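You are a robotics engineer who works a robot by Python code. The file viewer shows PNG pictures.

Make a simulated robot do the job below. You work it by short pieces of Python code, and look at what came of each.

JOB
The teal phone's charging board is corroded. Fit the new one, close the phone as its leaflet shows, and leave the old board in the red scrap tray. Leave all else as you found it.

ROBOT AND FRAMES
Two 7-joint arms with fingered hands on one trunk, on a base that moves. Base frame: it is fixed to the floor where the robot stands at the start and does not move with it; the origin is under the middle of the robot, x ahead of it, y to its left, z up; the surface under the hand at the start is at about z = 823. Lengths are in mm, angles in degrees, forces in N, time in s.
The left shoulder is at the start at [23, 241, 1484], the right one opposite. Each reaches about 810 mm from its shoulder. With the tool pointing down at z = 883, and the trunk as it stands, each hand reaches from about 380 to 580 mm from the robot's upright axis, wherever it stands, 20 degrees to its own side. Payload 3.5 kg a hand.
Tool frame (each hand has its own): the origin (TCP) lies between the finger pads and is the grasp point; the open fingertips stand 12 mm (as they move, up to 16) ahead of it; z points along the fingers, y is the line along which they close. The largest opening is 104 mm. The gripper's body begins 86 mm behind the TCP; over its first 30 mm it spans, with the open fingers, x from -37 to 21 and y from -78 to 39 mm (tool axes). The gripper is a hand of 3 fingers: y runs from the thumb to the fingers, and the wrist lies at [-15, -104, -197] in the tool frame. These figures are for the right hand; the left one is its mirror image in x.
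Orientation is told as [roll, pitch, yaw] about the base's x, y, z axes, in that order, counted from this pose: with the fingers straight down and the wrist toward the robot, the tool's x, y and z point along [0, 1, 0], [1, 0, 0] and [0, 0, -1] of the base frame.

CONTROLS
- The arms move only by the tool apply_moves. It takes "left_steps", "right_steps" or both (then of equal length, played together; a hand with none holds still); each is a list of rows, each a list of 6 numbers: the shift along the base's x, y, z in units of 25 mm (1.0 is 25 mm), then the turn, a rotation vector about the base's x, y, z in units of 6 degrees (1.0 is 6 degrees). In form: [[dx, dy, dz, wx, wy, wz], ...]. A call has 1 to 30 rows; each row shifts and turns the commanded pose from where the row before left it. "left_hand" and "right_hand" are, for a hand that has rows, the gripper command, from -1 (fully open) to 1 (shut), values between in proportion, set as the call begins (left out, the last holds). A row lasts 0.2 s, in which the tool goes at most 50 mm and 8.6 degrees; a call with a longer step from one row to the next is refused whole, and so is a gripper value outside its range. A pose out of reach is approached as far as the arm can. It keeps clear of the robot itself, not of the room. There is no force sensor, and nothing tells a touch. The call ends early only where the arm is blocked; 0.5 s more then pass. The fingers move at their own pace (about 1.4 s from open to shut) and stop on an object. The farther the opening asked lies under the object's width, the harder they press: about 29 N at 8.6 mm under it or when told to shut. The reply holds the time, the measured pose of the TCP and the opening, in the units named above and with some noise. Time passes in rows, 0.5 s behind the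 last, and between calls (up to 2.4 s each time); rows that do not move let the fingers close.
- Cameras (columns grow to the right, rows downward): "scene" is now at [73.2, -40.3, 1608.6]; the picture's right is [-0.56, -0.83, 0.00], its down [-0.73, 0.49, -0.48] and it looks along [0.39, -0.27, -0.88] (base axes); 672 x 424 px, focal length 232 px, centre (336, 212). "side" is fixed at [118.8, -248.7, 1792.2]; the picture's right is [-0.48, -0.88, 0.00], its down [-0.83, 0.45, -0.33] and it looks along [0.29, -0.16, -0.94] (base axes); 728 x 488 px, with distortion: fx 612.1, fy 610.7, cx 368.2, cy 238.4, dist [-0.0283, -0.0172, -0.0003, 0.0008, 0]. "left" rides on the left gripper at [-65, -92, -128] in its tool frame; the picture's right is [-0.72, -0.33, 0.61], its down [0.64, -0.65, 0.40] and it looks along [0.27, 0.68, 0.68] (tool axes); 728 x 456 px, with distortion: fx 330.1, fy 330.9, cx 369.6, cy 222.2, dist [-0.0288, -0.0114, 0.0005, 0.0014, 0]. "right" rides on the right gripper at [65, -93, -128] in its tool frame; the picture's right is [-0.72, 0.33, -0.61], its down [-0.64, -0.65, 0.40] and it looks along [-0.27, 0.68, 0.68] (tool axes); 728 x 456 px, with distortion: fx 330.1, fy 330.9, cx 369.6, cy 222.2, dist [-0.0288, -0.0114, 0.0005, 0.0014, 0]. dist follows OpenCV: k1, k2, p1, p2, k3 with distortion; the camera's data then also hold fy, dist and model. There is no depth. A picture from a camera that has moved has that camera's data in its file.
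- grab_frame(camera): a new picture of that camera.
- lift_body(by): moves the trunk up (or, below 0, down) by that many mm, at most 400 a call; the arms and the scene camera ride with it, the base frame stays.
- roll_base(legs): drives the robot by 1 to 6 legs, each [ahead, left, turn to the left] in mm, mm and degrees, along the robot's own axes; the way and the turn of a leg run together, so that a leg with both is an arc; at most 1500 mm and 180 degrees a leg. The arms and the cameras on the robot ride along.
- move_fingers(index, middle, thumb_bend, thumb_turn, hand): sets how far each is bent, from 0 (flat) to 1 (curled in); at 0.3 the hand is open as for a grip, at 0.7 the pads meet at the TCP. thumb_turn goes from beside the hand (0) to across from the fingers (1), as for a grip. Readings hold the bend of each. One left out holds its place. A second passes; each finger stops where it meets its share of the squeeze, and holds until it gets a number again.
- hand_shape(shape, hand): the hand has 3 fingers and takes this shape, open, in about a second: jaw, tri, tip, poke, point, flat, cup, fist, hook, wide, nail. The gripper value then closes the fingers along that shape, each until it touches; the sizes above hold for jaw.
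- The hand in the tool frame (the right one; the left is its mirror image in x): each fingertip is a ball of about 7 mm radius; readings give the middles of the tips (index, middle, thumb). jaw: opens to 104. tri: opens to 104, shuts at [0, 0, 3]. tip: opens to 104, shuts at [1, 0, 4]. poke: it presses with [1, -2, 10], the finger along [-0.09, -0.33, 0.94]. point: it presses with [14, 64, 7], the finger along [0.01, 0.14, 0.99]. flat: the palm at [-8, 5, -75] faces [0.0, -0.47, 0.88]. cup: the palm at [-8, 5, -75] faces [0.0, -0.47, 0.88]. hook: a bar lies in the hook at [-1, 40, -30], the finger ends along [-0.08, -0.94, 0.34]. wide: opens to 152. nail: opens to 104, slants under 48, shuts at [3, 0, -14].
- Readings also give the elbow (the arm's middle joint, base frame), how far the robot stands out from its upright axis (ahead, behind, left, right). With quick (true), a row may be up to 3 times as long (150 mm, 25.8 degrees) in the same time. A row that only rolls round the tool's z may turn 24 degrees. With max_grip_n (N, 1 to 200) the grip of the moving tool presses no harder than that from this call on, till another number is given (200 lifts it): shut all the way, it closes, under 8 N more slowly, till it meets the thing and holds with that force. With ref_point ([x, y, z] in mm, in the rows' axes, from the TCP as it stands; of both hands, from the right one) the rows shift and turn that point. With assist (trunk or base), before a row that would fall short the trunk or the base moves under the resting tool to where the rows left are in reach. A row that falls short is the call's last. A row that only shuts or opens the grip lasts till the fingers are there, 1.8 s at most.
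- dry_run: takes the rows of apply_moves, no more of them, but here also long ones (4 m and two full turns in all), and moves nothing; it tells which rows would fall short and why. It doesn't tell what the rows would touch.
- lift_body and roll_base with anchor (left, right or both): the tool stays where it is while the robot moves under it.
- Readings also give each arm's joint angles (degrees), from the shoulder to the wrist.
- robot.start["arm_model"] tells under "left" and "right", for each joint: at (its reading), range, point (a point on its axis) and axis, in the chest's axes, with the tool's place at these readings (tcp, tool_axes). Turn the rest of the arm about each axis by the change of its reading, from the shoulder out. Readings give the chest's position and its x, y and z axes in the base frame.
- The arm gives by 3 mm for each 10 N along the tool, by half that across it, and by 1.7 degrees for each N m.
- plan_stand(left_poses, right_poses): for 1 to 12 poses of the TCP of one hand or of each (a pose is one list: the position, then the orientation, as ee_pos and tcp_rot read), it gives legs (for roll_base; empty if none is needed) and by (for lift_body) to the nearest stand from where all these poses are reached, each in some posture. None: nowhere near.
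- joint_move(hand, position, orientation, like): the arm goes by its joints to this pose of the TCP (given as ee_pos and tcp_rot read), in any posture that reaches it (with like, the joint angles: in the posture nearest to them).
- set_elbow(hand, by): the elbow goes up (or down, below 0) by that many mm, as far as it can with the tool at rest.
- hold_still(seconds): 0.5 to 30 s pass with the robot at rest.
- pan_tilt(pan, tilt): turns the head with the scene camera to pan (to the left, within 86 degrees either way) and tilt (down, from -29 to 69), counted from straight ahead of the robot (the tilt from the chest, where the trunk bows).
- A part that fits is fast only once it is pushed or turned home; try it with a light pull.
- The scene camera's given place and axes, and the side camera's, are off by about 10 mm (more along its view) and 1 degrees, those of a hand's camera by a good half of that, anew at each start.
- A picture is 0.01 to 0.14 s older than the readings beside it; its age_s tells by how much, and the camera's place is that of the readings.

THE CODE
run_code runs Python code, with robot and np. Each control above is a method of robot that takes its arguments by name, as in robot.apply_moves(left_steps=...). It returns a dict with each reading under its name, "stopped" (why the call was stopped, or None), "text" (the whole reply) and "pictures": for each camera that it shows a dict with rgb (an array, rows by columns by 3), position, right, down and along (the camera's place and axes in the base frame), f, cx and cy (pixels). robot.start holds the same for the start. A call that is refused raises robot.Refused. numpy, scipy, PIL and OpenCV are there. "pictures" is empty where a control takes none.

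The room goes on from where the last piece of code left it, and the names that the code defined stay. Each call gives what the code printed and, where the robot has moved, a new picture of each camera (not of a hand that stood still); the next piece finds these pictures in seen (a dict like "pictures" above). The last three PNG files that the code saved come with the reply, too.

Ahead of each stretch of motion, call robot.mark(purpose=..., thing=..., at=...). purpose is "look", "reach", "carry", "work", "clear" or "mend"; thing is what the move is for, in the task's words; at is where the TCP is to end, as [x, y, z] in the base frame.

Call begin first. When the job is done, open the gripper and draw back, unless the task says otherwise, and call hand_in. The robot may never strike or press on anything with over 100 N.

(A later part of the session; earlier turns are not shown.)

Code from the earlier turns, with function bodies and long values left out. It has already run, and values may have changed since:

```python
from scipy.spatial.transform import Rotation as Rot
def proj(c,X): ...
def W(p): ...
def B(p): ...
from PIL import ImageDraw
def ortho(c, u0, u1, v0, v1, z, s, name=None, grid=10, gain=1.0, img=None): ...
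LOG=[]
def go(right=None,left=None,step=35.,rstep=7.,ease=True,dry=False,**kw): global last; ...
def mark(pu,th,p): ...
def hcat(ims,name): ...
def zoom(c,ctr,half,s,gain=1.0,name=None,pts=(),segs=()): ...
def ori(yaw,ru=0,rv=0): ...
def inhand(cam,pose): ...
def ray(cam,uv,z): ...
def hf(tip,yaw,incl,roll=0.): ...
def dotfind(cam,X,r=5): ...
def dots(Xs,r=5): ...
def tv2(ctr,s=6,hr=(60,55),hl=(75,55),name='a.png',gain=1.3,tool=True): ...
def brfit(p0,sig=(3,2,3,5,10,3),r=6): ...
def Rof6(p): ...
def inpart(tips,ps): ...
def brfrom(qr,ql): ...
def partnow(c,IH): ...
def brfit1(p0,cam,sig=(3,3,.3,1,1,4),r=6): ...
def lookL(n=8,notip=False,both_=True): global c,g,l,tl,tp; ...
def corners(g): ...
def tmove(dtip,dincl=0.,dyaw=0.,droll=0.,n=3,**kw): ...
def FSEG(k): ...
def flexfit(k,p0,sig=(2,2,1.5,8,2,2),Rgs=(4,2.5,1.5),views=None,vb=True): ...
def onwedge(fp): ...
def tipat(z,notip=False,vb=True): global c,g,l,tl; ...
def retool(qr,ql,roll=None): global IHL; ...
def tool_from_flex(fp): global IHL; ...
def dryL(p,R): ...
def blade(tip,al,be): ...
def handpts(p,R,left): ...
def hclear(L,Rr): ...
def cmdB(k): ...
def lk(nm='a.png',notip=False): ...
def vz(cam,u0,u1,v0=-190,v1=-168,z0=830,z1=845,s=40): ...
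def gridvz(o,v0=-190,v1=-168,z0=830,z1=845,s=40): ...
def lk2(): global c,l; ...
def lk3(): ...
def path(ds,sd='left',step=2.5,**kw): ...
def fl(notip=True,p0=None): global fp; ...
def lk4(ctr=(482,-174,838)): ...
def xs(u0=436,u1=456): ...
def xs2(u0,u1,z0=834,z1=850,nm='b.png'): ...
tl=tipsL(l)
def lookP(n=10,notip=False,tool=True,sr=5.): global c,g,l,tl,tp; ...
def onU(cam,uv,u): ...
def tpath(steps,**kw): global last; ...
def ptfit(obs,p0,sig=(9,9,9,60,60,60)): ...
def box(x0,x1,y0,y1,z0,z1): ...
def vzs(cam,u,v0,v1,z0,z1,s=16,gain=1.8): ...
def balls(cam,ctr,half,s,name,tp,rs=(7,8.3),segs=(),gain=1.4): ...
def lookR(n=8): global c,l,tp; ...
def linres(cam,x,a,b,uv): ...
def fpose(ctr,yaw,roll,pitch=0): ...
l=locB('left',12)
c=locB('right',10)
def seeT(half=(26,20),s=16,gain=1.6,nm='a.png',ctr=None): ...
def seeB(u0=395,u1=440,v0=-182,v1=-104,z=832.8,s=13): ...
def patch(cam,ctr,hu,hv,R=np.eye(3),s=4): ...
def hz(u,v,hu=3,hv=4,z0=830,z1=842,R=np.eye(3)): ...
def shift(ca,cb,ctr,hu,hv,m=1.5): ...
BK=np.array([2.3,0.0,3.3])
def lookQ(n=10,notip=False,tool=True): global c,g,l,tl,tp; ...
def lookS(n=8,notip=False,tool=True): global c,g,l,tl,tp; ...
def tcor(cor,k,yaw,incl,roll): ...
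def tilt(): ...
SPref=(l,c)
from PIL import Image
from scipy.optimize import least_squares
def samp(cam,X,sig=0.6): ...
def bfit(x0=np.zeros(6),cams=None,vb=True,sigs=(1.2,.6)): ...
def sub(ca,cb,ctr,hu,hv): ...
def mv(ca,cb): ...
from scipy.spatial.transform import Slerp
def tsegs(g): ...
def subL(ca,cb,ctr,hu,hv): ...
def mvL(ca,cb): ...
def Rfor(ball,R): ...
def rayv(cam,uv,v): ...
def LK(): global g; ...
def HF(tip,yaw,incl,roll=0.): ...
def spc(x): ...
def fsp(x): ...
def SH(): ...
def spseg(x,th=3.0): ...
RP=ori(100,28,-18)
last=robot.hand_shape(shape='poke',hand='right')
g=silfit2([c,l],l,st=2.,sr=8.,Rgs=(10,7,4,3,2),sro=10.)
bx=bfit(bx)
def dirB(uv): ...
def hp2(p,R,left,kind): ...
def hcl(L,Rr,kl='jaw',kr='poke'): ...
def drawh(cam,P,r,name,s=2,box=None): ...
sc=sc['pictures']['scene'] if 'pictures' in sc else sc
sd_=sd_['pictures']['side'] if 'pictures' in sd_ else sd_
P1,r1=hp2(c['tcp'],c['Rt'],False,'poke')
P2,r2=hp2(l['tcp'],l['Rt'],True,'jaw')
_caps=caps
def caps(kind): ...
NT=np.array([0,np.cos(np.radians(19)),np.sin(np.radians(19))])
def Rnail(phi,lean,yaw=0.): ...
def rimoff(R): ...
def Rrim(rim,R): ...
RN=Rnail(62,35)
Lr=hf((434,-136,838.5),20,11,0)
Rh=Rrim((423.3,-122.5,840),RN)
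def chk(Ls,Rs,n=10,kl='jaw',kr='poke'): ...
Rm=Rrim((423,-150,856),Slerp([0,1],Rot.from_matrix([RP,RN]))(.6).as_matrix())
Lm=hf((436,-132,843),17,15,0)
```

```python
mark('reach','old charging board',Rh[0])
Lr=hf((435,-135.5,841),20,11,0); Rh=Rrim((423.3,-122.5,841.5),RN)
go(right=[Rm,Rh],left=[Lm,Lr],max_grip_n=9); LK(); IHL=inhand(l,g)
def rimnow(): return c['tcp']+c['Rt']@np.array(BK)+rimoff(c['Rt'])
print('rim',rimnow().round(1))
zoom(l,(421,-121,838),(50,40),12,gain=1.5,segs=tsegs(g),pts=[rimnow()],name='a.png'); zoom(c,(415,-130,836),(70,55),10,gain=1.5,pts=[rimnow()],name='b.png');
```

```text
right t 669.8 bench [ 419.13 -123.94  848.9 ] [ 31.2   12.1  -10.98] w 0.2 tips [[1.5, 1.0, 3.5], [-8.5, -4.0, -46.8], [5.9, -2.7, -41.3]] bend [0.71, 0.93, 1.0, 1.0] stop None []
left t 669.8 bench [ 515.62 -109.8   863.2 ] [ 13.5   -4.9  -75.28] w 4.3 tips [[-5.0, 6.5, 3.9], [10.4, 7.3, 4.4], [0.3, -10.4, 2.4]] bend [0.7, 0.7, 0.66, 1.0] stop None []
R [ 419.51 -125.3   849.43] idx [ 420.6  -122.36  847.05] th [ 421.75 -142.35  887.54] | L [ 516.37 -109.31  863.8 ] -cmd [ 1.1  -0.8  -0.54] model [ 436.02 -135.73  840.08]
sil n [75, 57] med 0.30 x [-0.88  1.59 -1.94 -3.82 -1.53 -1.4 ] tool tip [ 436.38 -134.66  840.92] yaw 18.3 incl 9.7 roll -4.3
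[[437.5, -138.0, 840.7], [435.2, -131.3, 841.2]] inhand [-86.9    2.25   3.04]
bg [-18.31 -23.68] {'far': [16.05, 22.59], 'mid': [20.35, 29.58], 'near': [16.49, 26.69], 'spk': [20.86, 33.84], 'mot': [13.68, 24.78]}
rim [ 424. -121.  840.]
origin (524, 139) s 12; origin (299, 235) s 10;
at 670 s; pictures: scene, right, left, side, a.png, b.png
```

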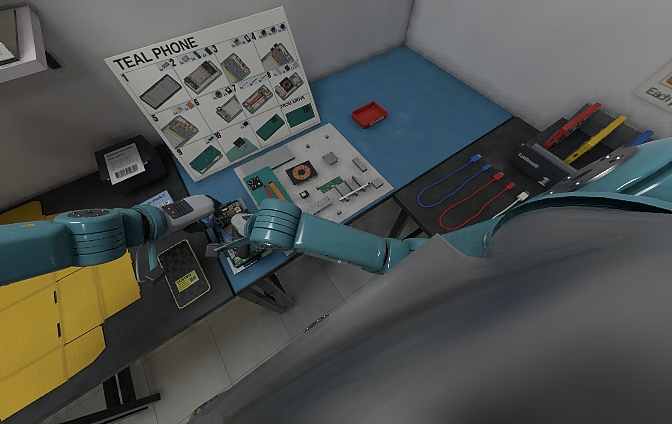

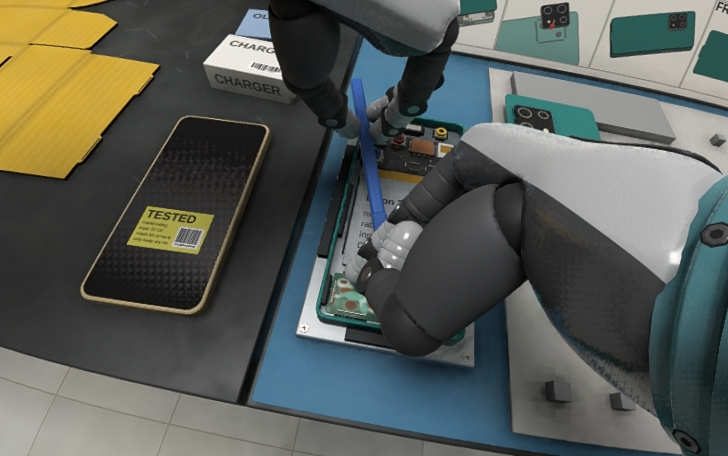

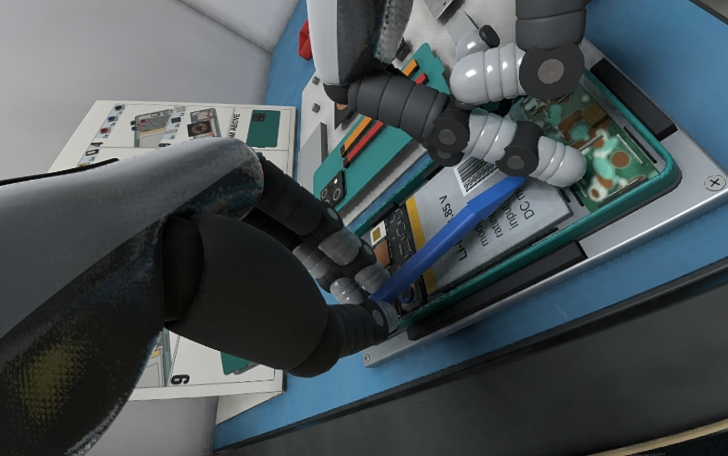

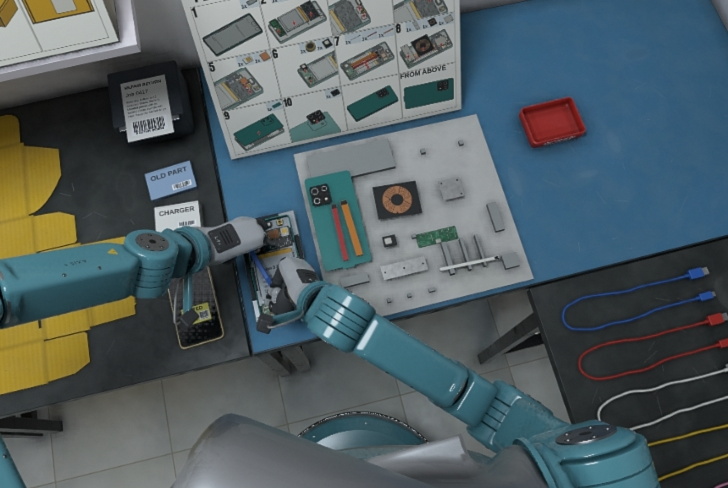

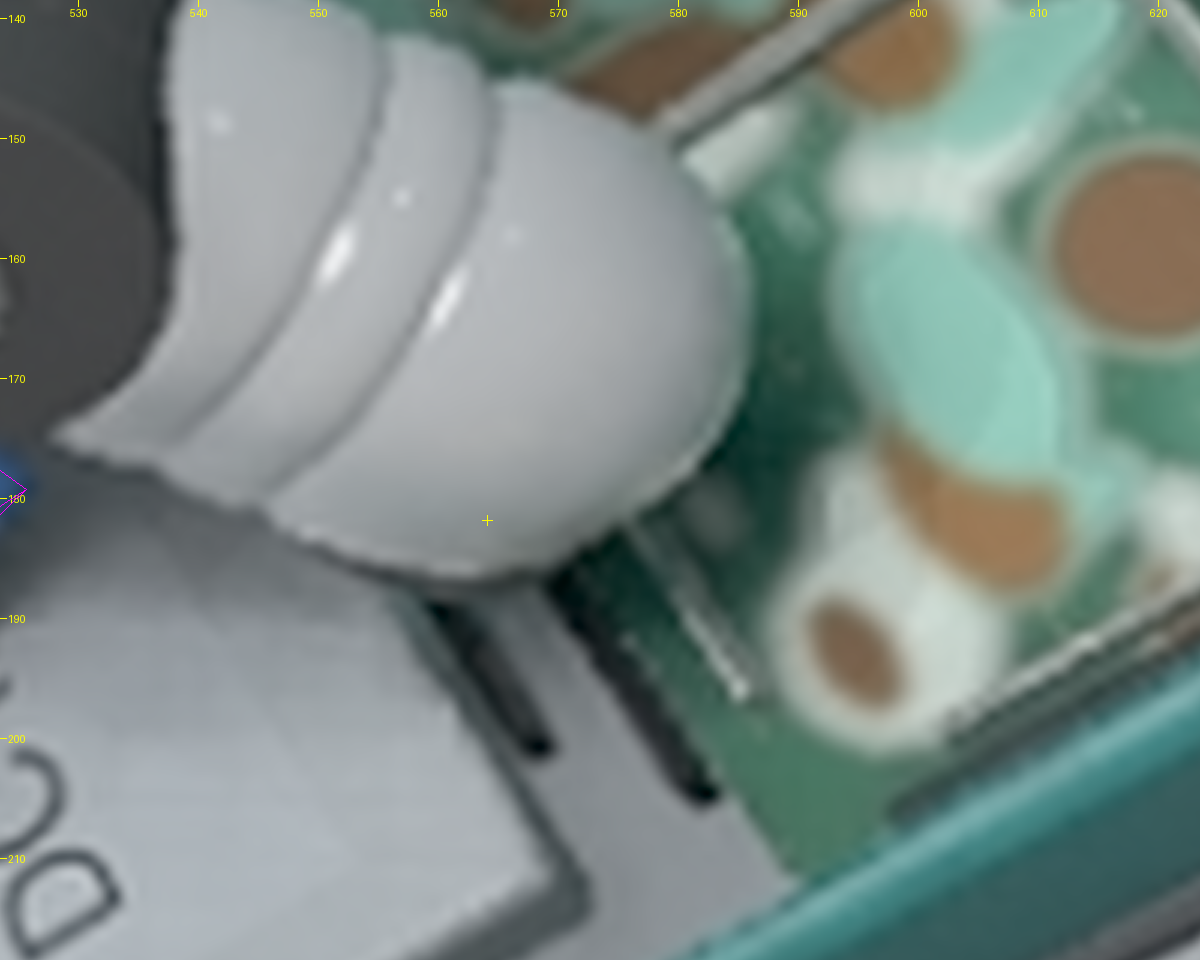

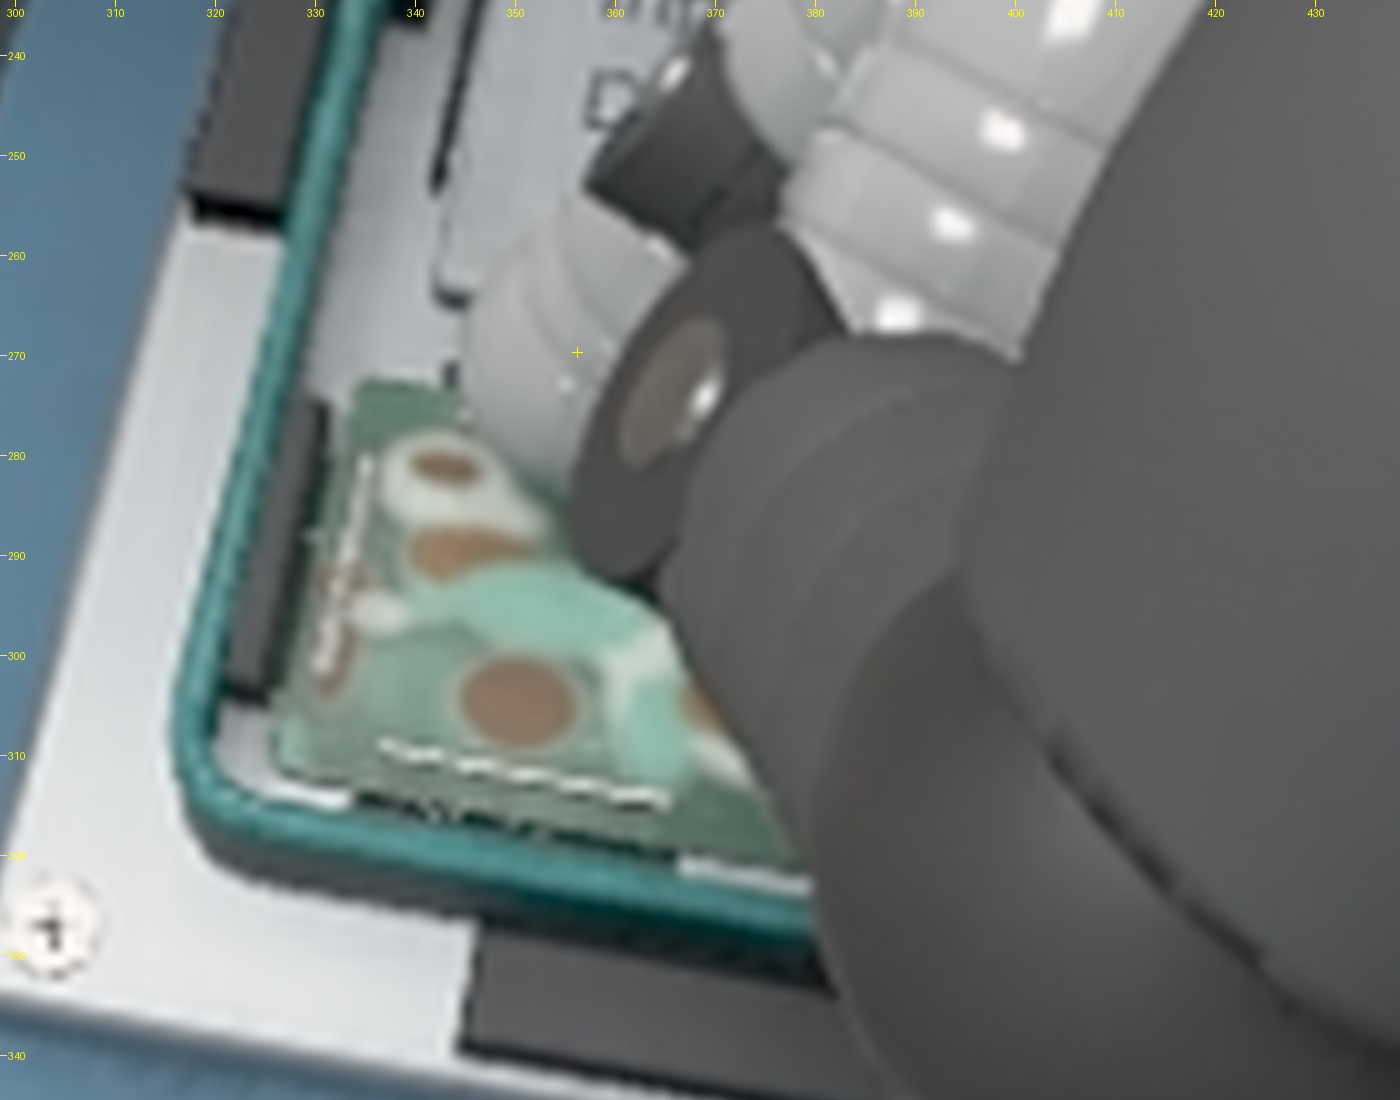

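```python
def dirc(cam,uv):
    C=B(cam['position']); d=ray(cam,uv,800.)-C; return C,d/np.linalg.norm(d)
def zp(pts,org,s): return (np.array(pts,float)+.5)/s-.5+org
def ballfit(obs,x0,r=None):
    rays=[dirc(cam,p) for cam,P in obs for p in P]
    f=lambda x:[np.linalg.norm(np.cross(x[:3]-C,d))-(r or x[3]) for C,d in rays]+[0.01*(x[3]-7.5)]
    s=least_squares(f,np.r_[x0,7.5]); print(s.x.round(2),np.round(s.fun,2)); return s.x
b0=c['tcp']+c['Rt']@np.array(BK); print(b0)
x=ballfit([(l,zp([(600,105),(660,140),(710,195),(745,260),(752,320),(735,405),(690,470),(620,525),(560,562),(470,576)],(524,139),12)),(c,zp([(470,320),(462,370),(472,420),(500,458),(550,482)],(299,235),10))],b0)
print('in tool',(c['Rt'].T@(x[:3]-c['tcp'])).round(2))
print(np.round([r['right_fingertips'][0] for r in LOG[-14:]],1).mean(0))
bx=bfit(bx,cams=[(SPref[0],l)])
ortho(l,392,440,-140,-100,833.4,22,name='a.png',gain=1.2,grid=5);
```

```text
[ 419.87 -121.63  847.83]
[ 420.49 -122.31  846.95    7.26] [ 0.07  0.04 -0.    0.12  0.13  0.16  0.03 -0.1   0.1  -0.01 -0.09 -0.03  0.07 -0.03 -0.45 -0.  ]
in tool [1.46 0.91 3.62]
[1.51 2.54 2.36]
board d [-0.02 -0.31 -0.05] yaw,roll,pitch [-0.7 -0.9 -0.8] rms 0.82
corners NL,FL,FR,NR [[399.9, -108.5, 831.9], [423.9, -108.8, 832.3], [423.0, -178.8, 833.4], [399.0, -178.5, 833.0]] far edge mid [[ 423.5 -137.8  832.7]]
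at 670 s; pictures: a.png
```

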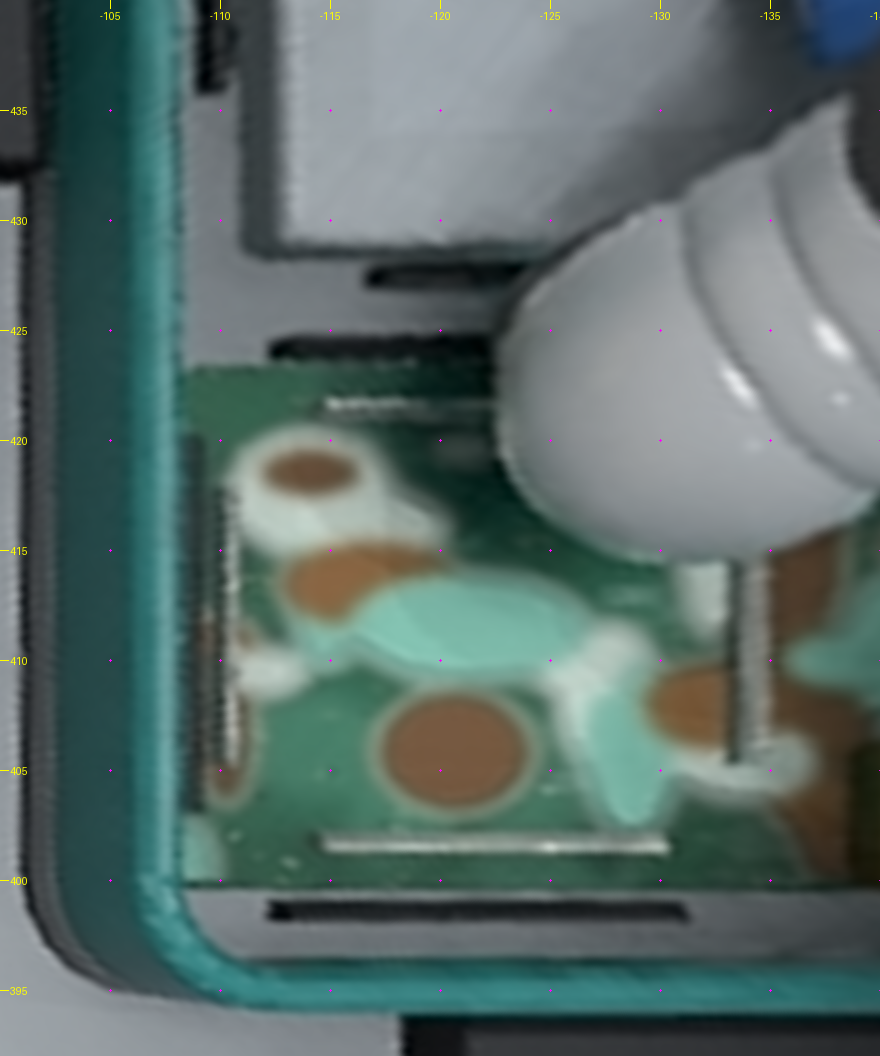

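```python
BK=np.array([1.46,0.91,3.62])
def sil_ball(cam,ctr,r=7.26,a0=-70,a1=110,n=19):
    X=W(ctr); z=np.linalg.norm(X-cam['position']); q=proj(cam,X); d=(X-cam['position'])/z
    e1=cam['right']-d*(cam['right']@d); e1/=np.linalg.norm(e1); e2=np.cross(d,e1)
    gy=cam.get('fl',cam['rgb']).astype(np.float32); out=[]
    from scipy.ndimage import map_coordinates,gaussian_filter1d
    for a in np.radians(np.linspace(a0,a1,n)):
        rs=np.linspace(r-2.2,r+2.2,89); U=proj(cam,X+np.outer(rs,np.cos(a)*e1+np.sin(a)*e2))
        V=np.stack([map_coordinates(gy[...,k],[U[:,1],U[:,0]],order=3) for k in range(3)],1)
        G=np.linalg.norm(gaussian_filter1d(V,2.5,axis=0,order=1),axis=1); out.append(U[G.argmax()])
    return np.array(out)
def NB(save=True):
    global ballc
    lookS(tool=False); b0=c['tcp']+c['Rt']@BK
    pl=sil_ball(l,b0,a0=-50,a1=100,n=16); pr=sil_ball(c,b0,a0=115,a1=200,n=8)
    rays=[dirc(l,p) for p in pl]+[dirc(c,p) for p in pr]
    f=lambda x:np.r_[[np.linalg.norm(np.cross(x-C,d))-7.26 for C,d in rays],0.15*(x-b0)]
    s=least_squares(f,b0,loss='soft_l1',f_scale=.15); ballc=s.x
    print('ball',ballc.round(2),'defl',(ballc-b0).round(2),'med',np.median(abs(s.fun)).round(2),'rim',(ballc+rimoff(c['Rt'])).round(2),'R-cmd',(c['tcp']-cmdB('right')[0]).round(2))
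    if save: zoom(l,(417,-121,836),(55,45),11,gain=1.3,pts=[ballc],name='a.png')
mark('work','old charging board',(417,-126,842))
path([(-1.4,0,-4.0)],sd='right',step=2,max_grip_n=30); NB()
```

```text
right t 670.8 bench [ 418.89 -125.76  845.3 ] [ 31.2   12.1  -10.98] w 0.2 tips [[1.5, 1.0, 3.5], [-8.5, -4.0, -46.8], [5.9, -2.7, -41.3]] bend [0.71, 0.93, 1.0, 1.0] stop None []
R [ 418.49 -126.35  845.83] idx [ 419.58 -123.41  843.45] th [ 420.72 -143.4   883.94] | L [ 516.36 -109.16  863.67] -cmd [ 1.08 -0.65 -0.67] model [ 436.36 -134.49  840.77]
ball [ 419.03 -122.47  844.89] defl [-0.45  0.89  1.54] med 0.14 rim [ 423.1  -121.84  837.04] R-cmd [ 1.05  0.45 -1.11]
origin (531, 129) s 11;
at 671 s; pictures: scene, right, side, a.png
```

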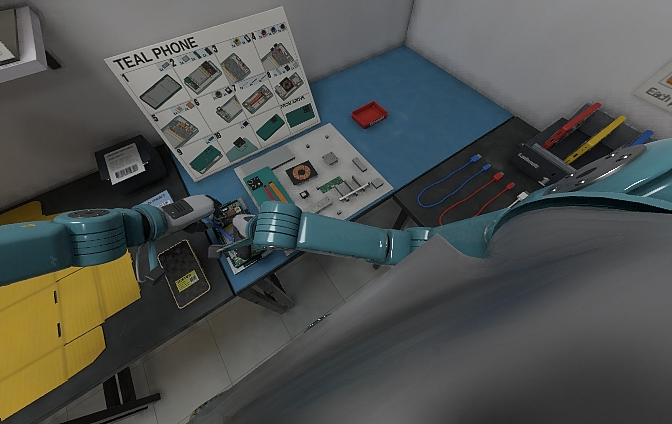

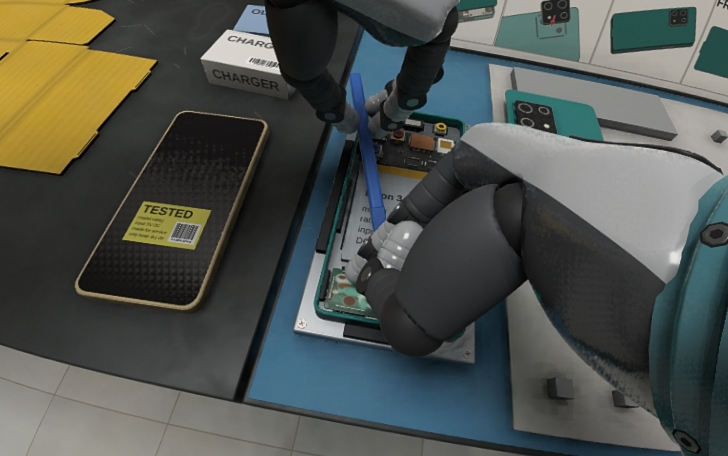

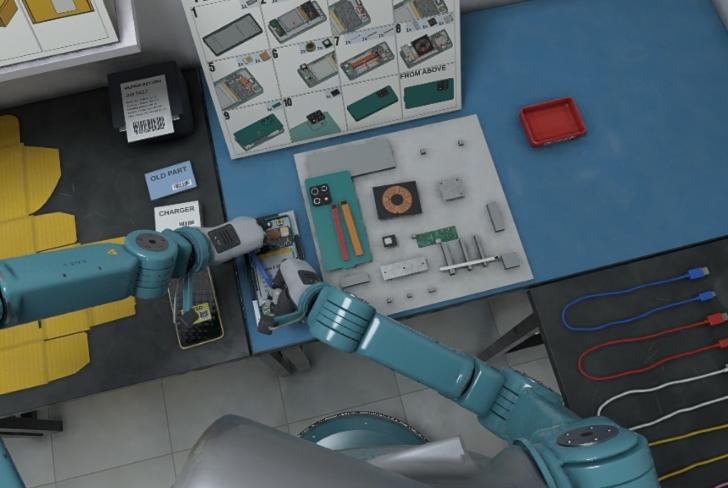

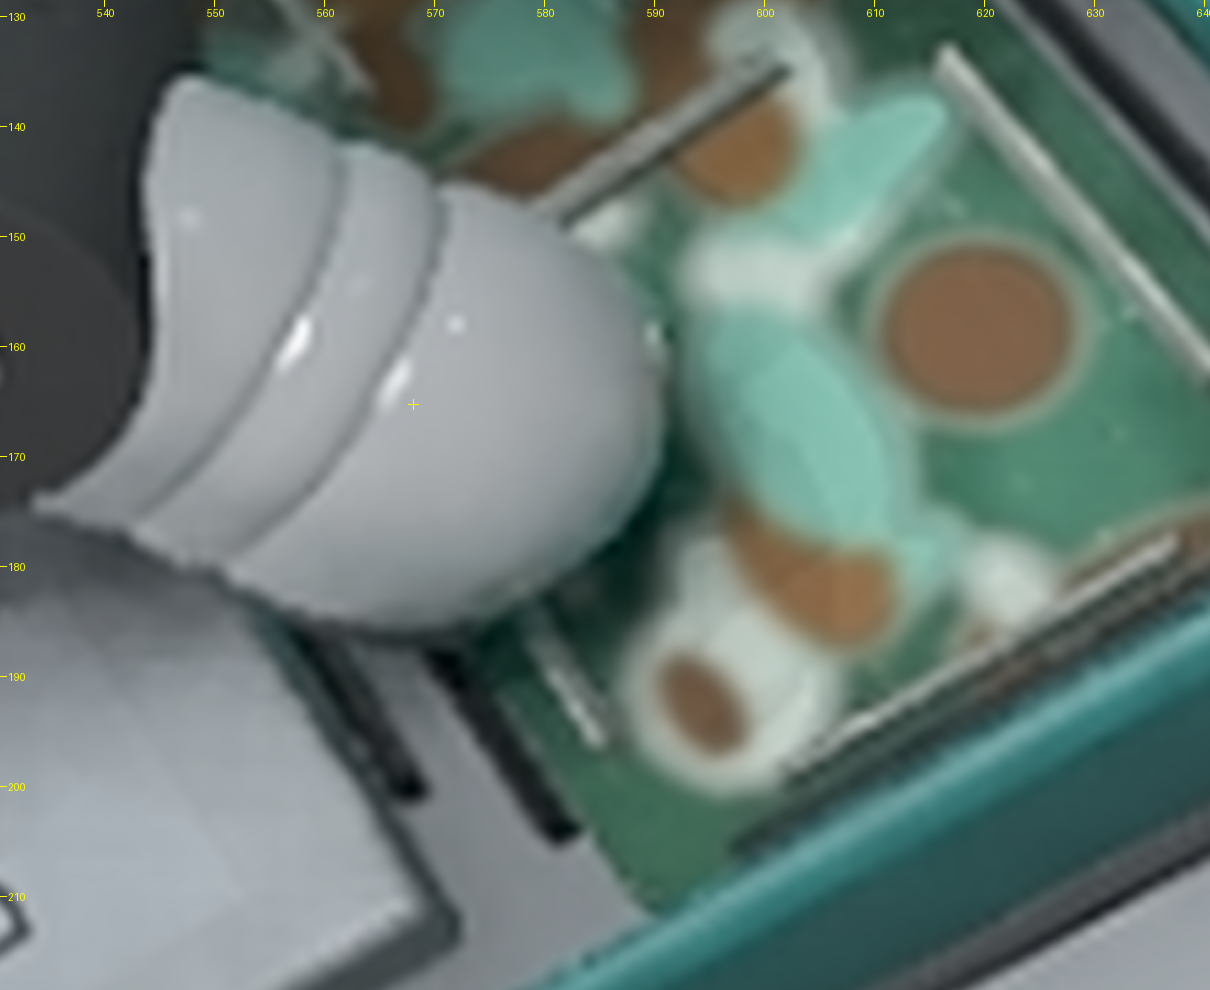

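```python
def NB(save=True,bf=True):
    global ballc,bx
    lookS(tool=False); b0=c['tcp']+c['Rt']@BK
    ctr=b0.copy()
    for it in range(2):
        pl=sil_ball(l,ctr,a0=-50,a1=100,n=16)
        rays=[dirc(l,p) for p in pl]; d0=b0-rays[0][0]; d0/=np.linalg.norm(d0)
        f=lambda x:np.r_[[np.linalg.norm(np.cross(x-C,d))-7.26 for C,d in rays],0.02*(x-b0),3*(x-b0)@d0]
        s=least_squares(f,ctr,loss='soft_l1',f_scale=.15); ctr=ballc=s.x
    print('ball',ballc.round(2),'defl',(ballc-b0).round(2),'med',np.median(abs(s.fun)).round(2),'rim',(ballc+rimoff(c['Rt'])).round(2),'R-cmd',(c['tcp']-cmdB('right')[0]).round(2))
    if save: zoom(l,(417,-121,836),(55,45),11,gain=1.3,pts=[ballc],name='a.png')
NB(False); lP=l; cP=c
def SB():
    print([(nm,shift(lP,l,ctr,hu,hv,3)[0].round(2).tolist()) for nm,ctr,hu,hv in(('farL',(419,-112.5,832.7),3,2.5),('nearL',(405,-120,832.7),3.5,5),('nearR',(404,-153,832.7),3,4),('batt',(440,-116,835.7),5,4))])
path([(-0.4,0,-3.4)],sd='right',step=1.2); NB(); SB()
```

```text
R [ 418.49 -126.35  845.83] idx [ 419.58 -123.41  843.45] th [ 420.72 -143.4   883.94] | L [ 516.36 -109.16  863.67] -cmd [ 1.08 -0.66 -0.67] model [ 436.36 -134.49  840.78]
ball [ 419.16 -123.43  843.36] defl [-0.31 -0.07  0.01] med 0.1 rim [ 423.24 -122.8   835.51] R-cmd [ 1.05  0.45 -1.11]
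right t 671.6 bench [ 417.51 -124.47  842.4 ] [ 31.2   12.1  -10.98] w 0.2 tips [[1.7, 0.1, 2.8], [-8.5, -4.0, -46.8], [5.9, -2.7, -41.3]] bend [0.71, 0.93, 1.0, 1.0] stop None []
R [ 417.72 -125.62  843.07] idx [ 418.05 -122.73  841.56] th [ 420.02 -142.62  881.19] | L [ 516.33 -109.16  863.89] -cmd [ 1.06 -0.65 -0.45] model [ 436.35 -134.51  840.96]
ball [ 418.19 -122.71  840.57] defl [-0.5  -0.08 -0.01] med 0.14 rim [ 422.26 -122.09  832.71] R-cmd [ 0.68  1.19 -0.47]
origin (531, 129) s 11; [('farL', [0.0, 0.1]), ('nearL', [0.0, 0.0]), ('nearR', [0.0, 0.3]), ('batt', [0.0, 0.0])]
at 672 s; pictures: scene, side, a.png
```

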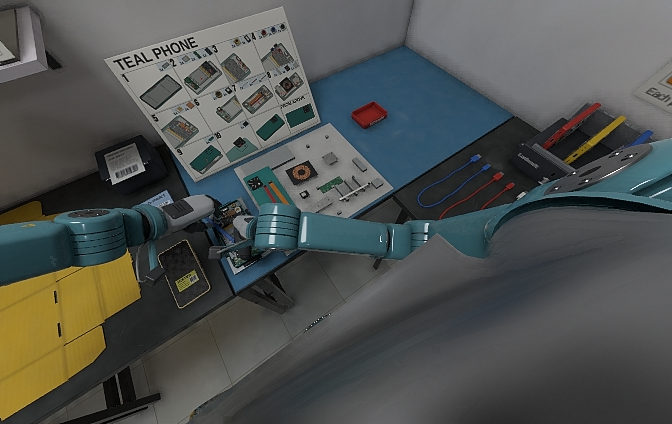

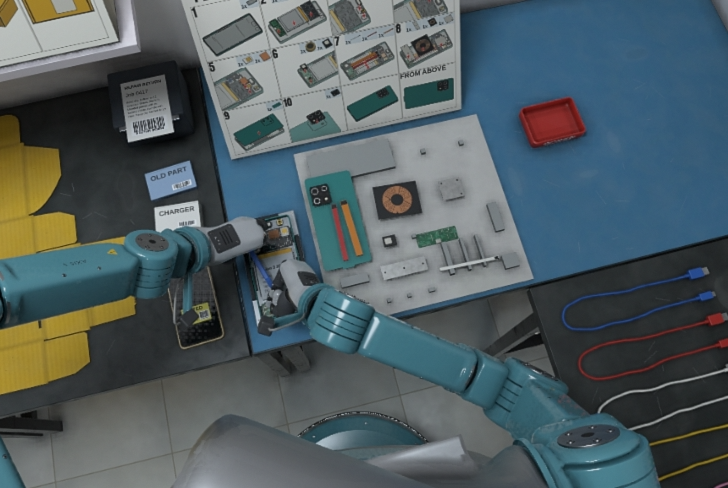

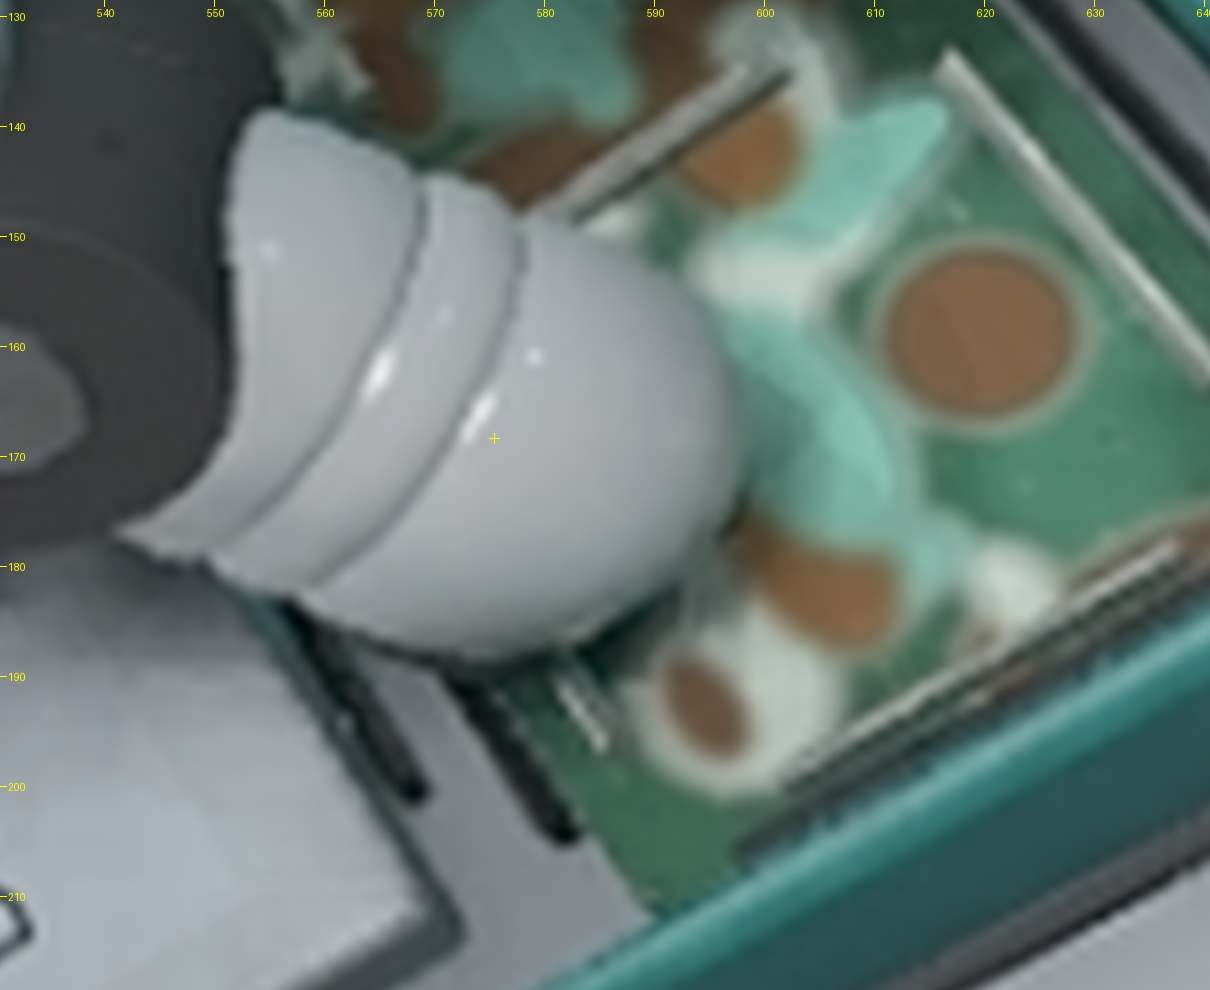

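```python
path([(-0.3,0,-0.6),(-2.9,0,0)],sd='right',step=1.0); NB(); SB()
```

```text
right t 672.7 bench [ 413.83 -124.62  841.  ] [ 31.2   12.1  -10.98] w 0.2 tips [[2.5, -1.9, 3.5], [-8.5, -4.0, -46.8], [5.9, -2.7, -41.3]] bend [0.71, 0.93, 1.0, 1.0] stop None []
R [ 413.72 -126.3   841.82] idx [ 412.3  -122.    840.55] th [ 415.97 -143.34  879.93] | L [ 516.34 -109.23  863.68] -cmd [ 1.06 -0.72 -0.66] model [ 436.35 -134.53  840.71]
ball [ 413.09 -123.36  839.22] defl [-1.62 -0.05 -0.11] med 0.12 rim [ 417.17 -122.73  831.36] R-cmd [-0.11  0.51 -1.12]
origin (531, 129) s 11; [('farL', [-0.1, 0.2]), ('nearL', [-0.1, 0.3]), ('nearR', [0.0, 0.2]), ('batt', [-0.1, 0.1])]
at 673 s; pictures: scene, right, side, a.png
```

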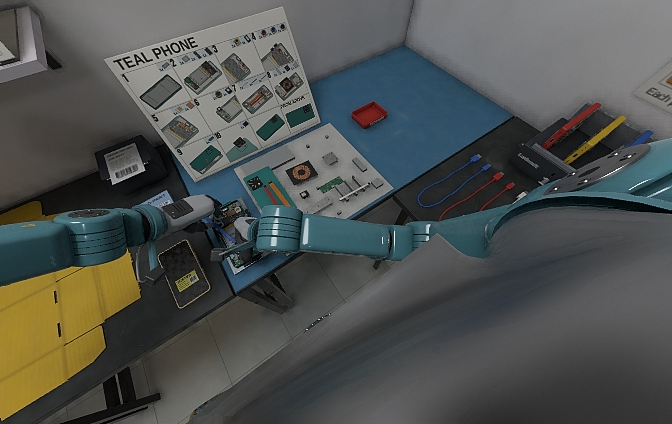

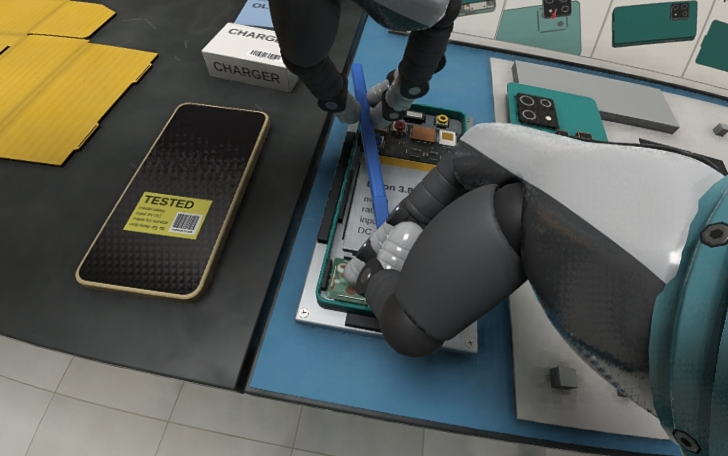

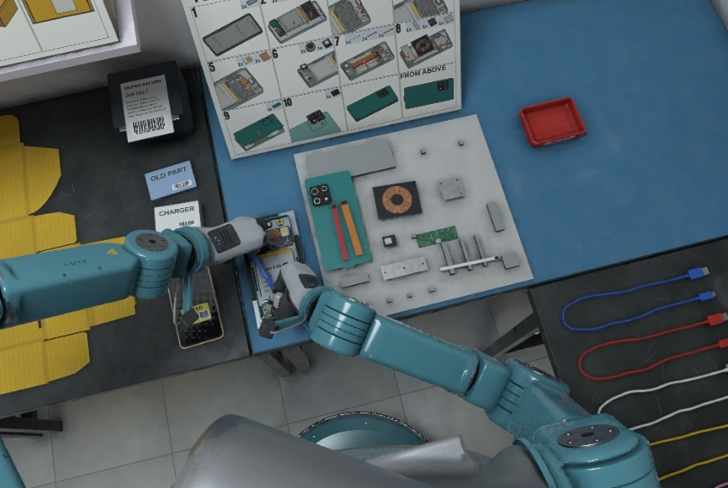

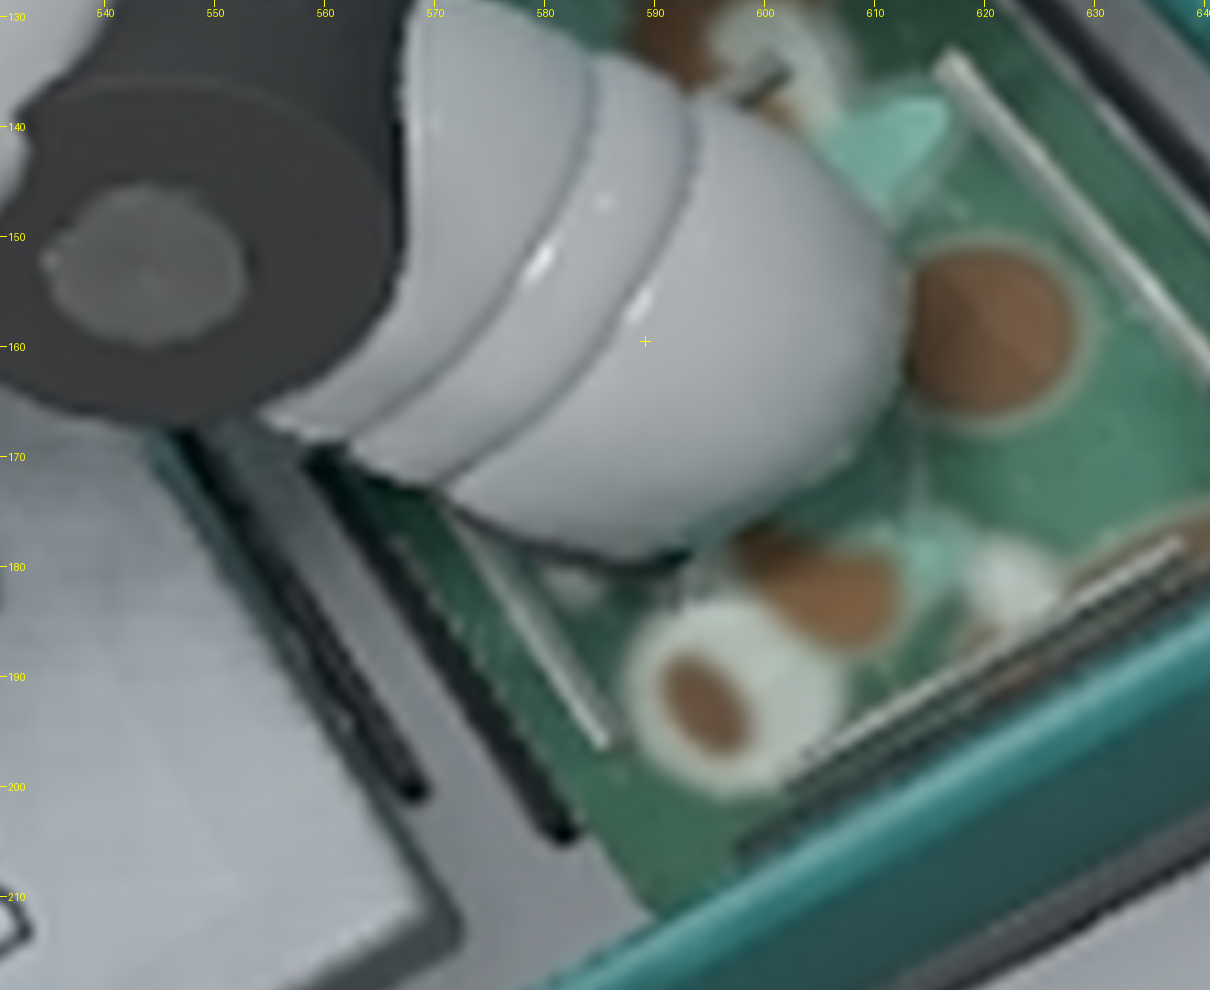

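```python
def nailsegs(ball,R,h=7.3,fw=1.1,r=4.1,ang=19):
    n=np.array([0,np.cos(np.radians(ang)),np.sin(np.radians(ang))]); f=np.array([0,-n[2],n[1]])
    P=[ball+R@(h*n+fw*f+r*(np.cos(a)*f+np.sin(a)*np.array([1,0,0]))) for a in np.linspace(0,2*np.pi,25)]
    return list(zip(P[:-1],P[1:]))
a=zoom(l,ballc,(32,30),20,gain=1.6,segs=nailsegs(ballc,c['Rt']),name='a.png')
zoom(l,ballc,(32,30),20,gain=2.2,name='b.png'); print(B(l['position']))
for ang in (0,10,19,30): print(ang,(c['Rt']@np.array([0,np.cos(np.radians(ang)),np.sin(np.radians(ang))])).round(2))
```

```text
origin (557, 130) s 20; origin (557, 130) s 20; [403.38 -42.34 958.84]
0 [ 0.96 -0.19 -0.21]
10 [ 0.93 -0.09 -0.35]
19 [ 0.88 -0.   -0.47]
30 [ 0.79  0.11 -0.6 ]
at 673 s; pictures: a.png, b.png
```

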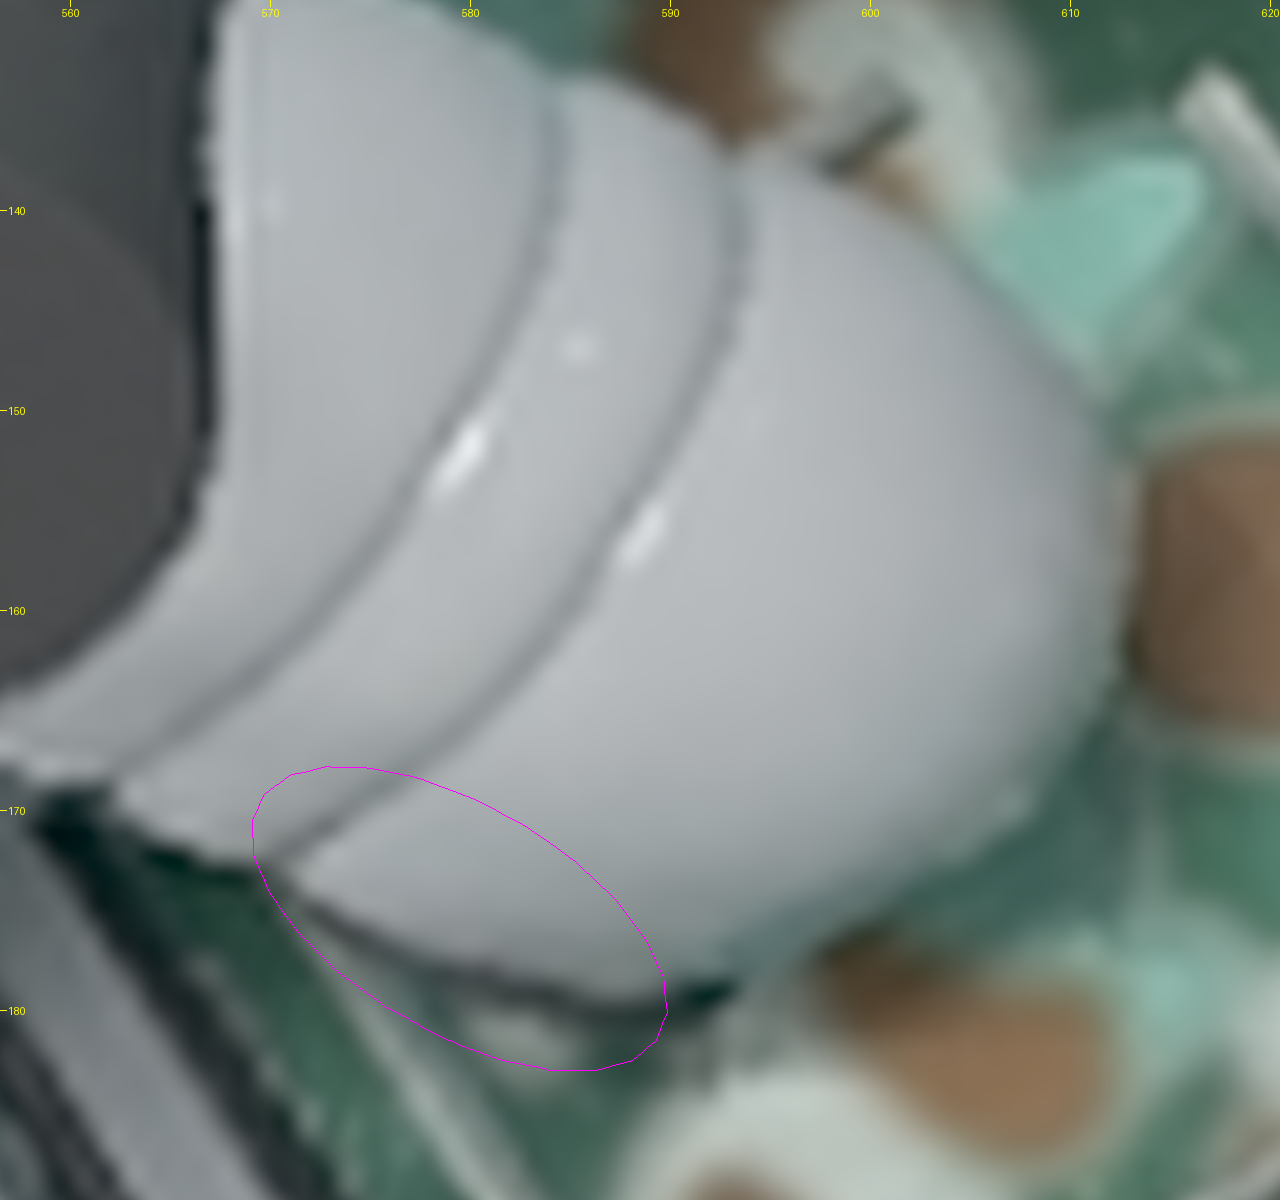

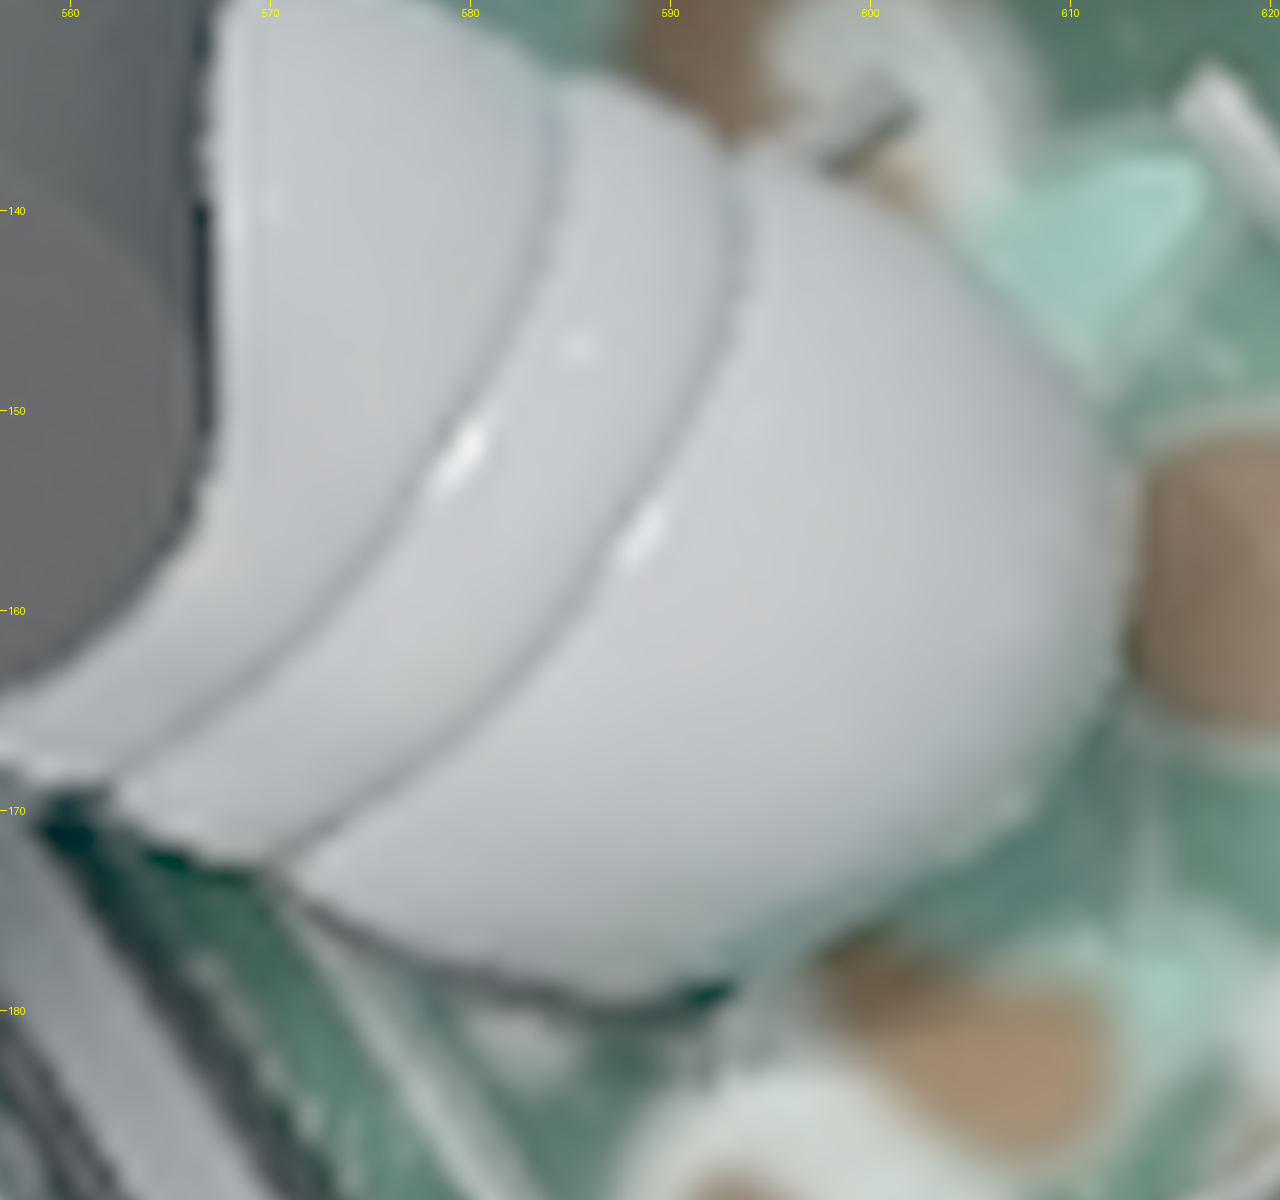

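```python
def nailsegs(ball,R,ang,f0,f1,h=7.3,w=4.):
    n=np.array([0,np.cos(np.radians(ang)),np.sin(np.radians(ang))]); f=np.array([0,-n[2],n[1]])
    P=[ball+R@(h*n+(f0+f1)/2*f+(f1-f0)/2*np.cos(a)*f+(w*np.sin(a)-.4)*np.array([1,0,0])) for a in np.linspace(0,2*np.pi,25)]
    return list(zip(P[:-1],P[1:]))
ims=[zoom(l,proj(l,W(ballc))+[-4,12],(20,16),14,gain=1.6,segs=nailsegs(ballc,c['Rt'],*q)) for q in((30,-5,4.5),(40,-7.2,4.),(50,-10.4,3.6))]
hcat(ims,'a.png')
a=zoom(l,tl[2],(22,22),18,gain=1.8); b=zoom(c,tl[2],(22,22),18,gain=1.8); hcat([a,b],'b.png')
zoom(c,(tl[0]+tl[1])/2,(40,30),16,gain=1.8,name='c.png');
```

```text
origin (565, 156) s 14; origin (565, 156) s 14; origin (565, 156) s 14; origin (357, 296) s 18; origin (328, 89) s 18; origin (336, 77) s 16;
at 673 s; pictures: a.png, b.png, c.png
```

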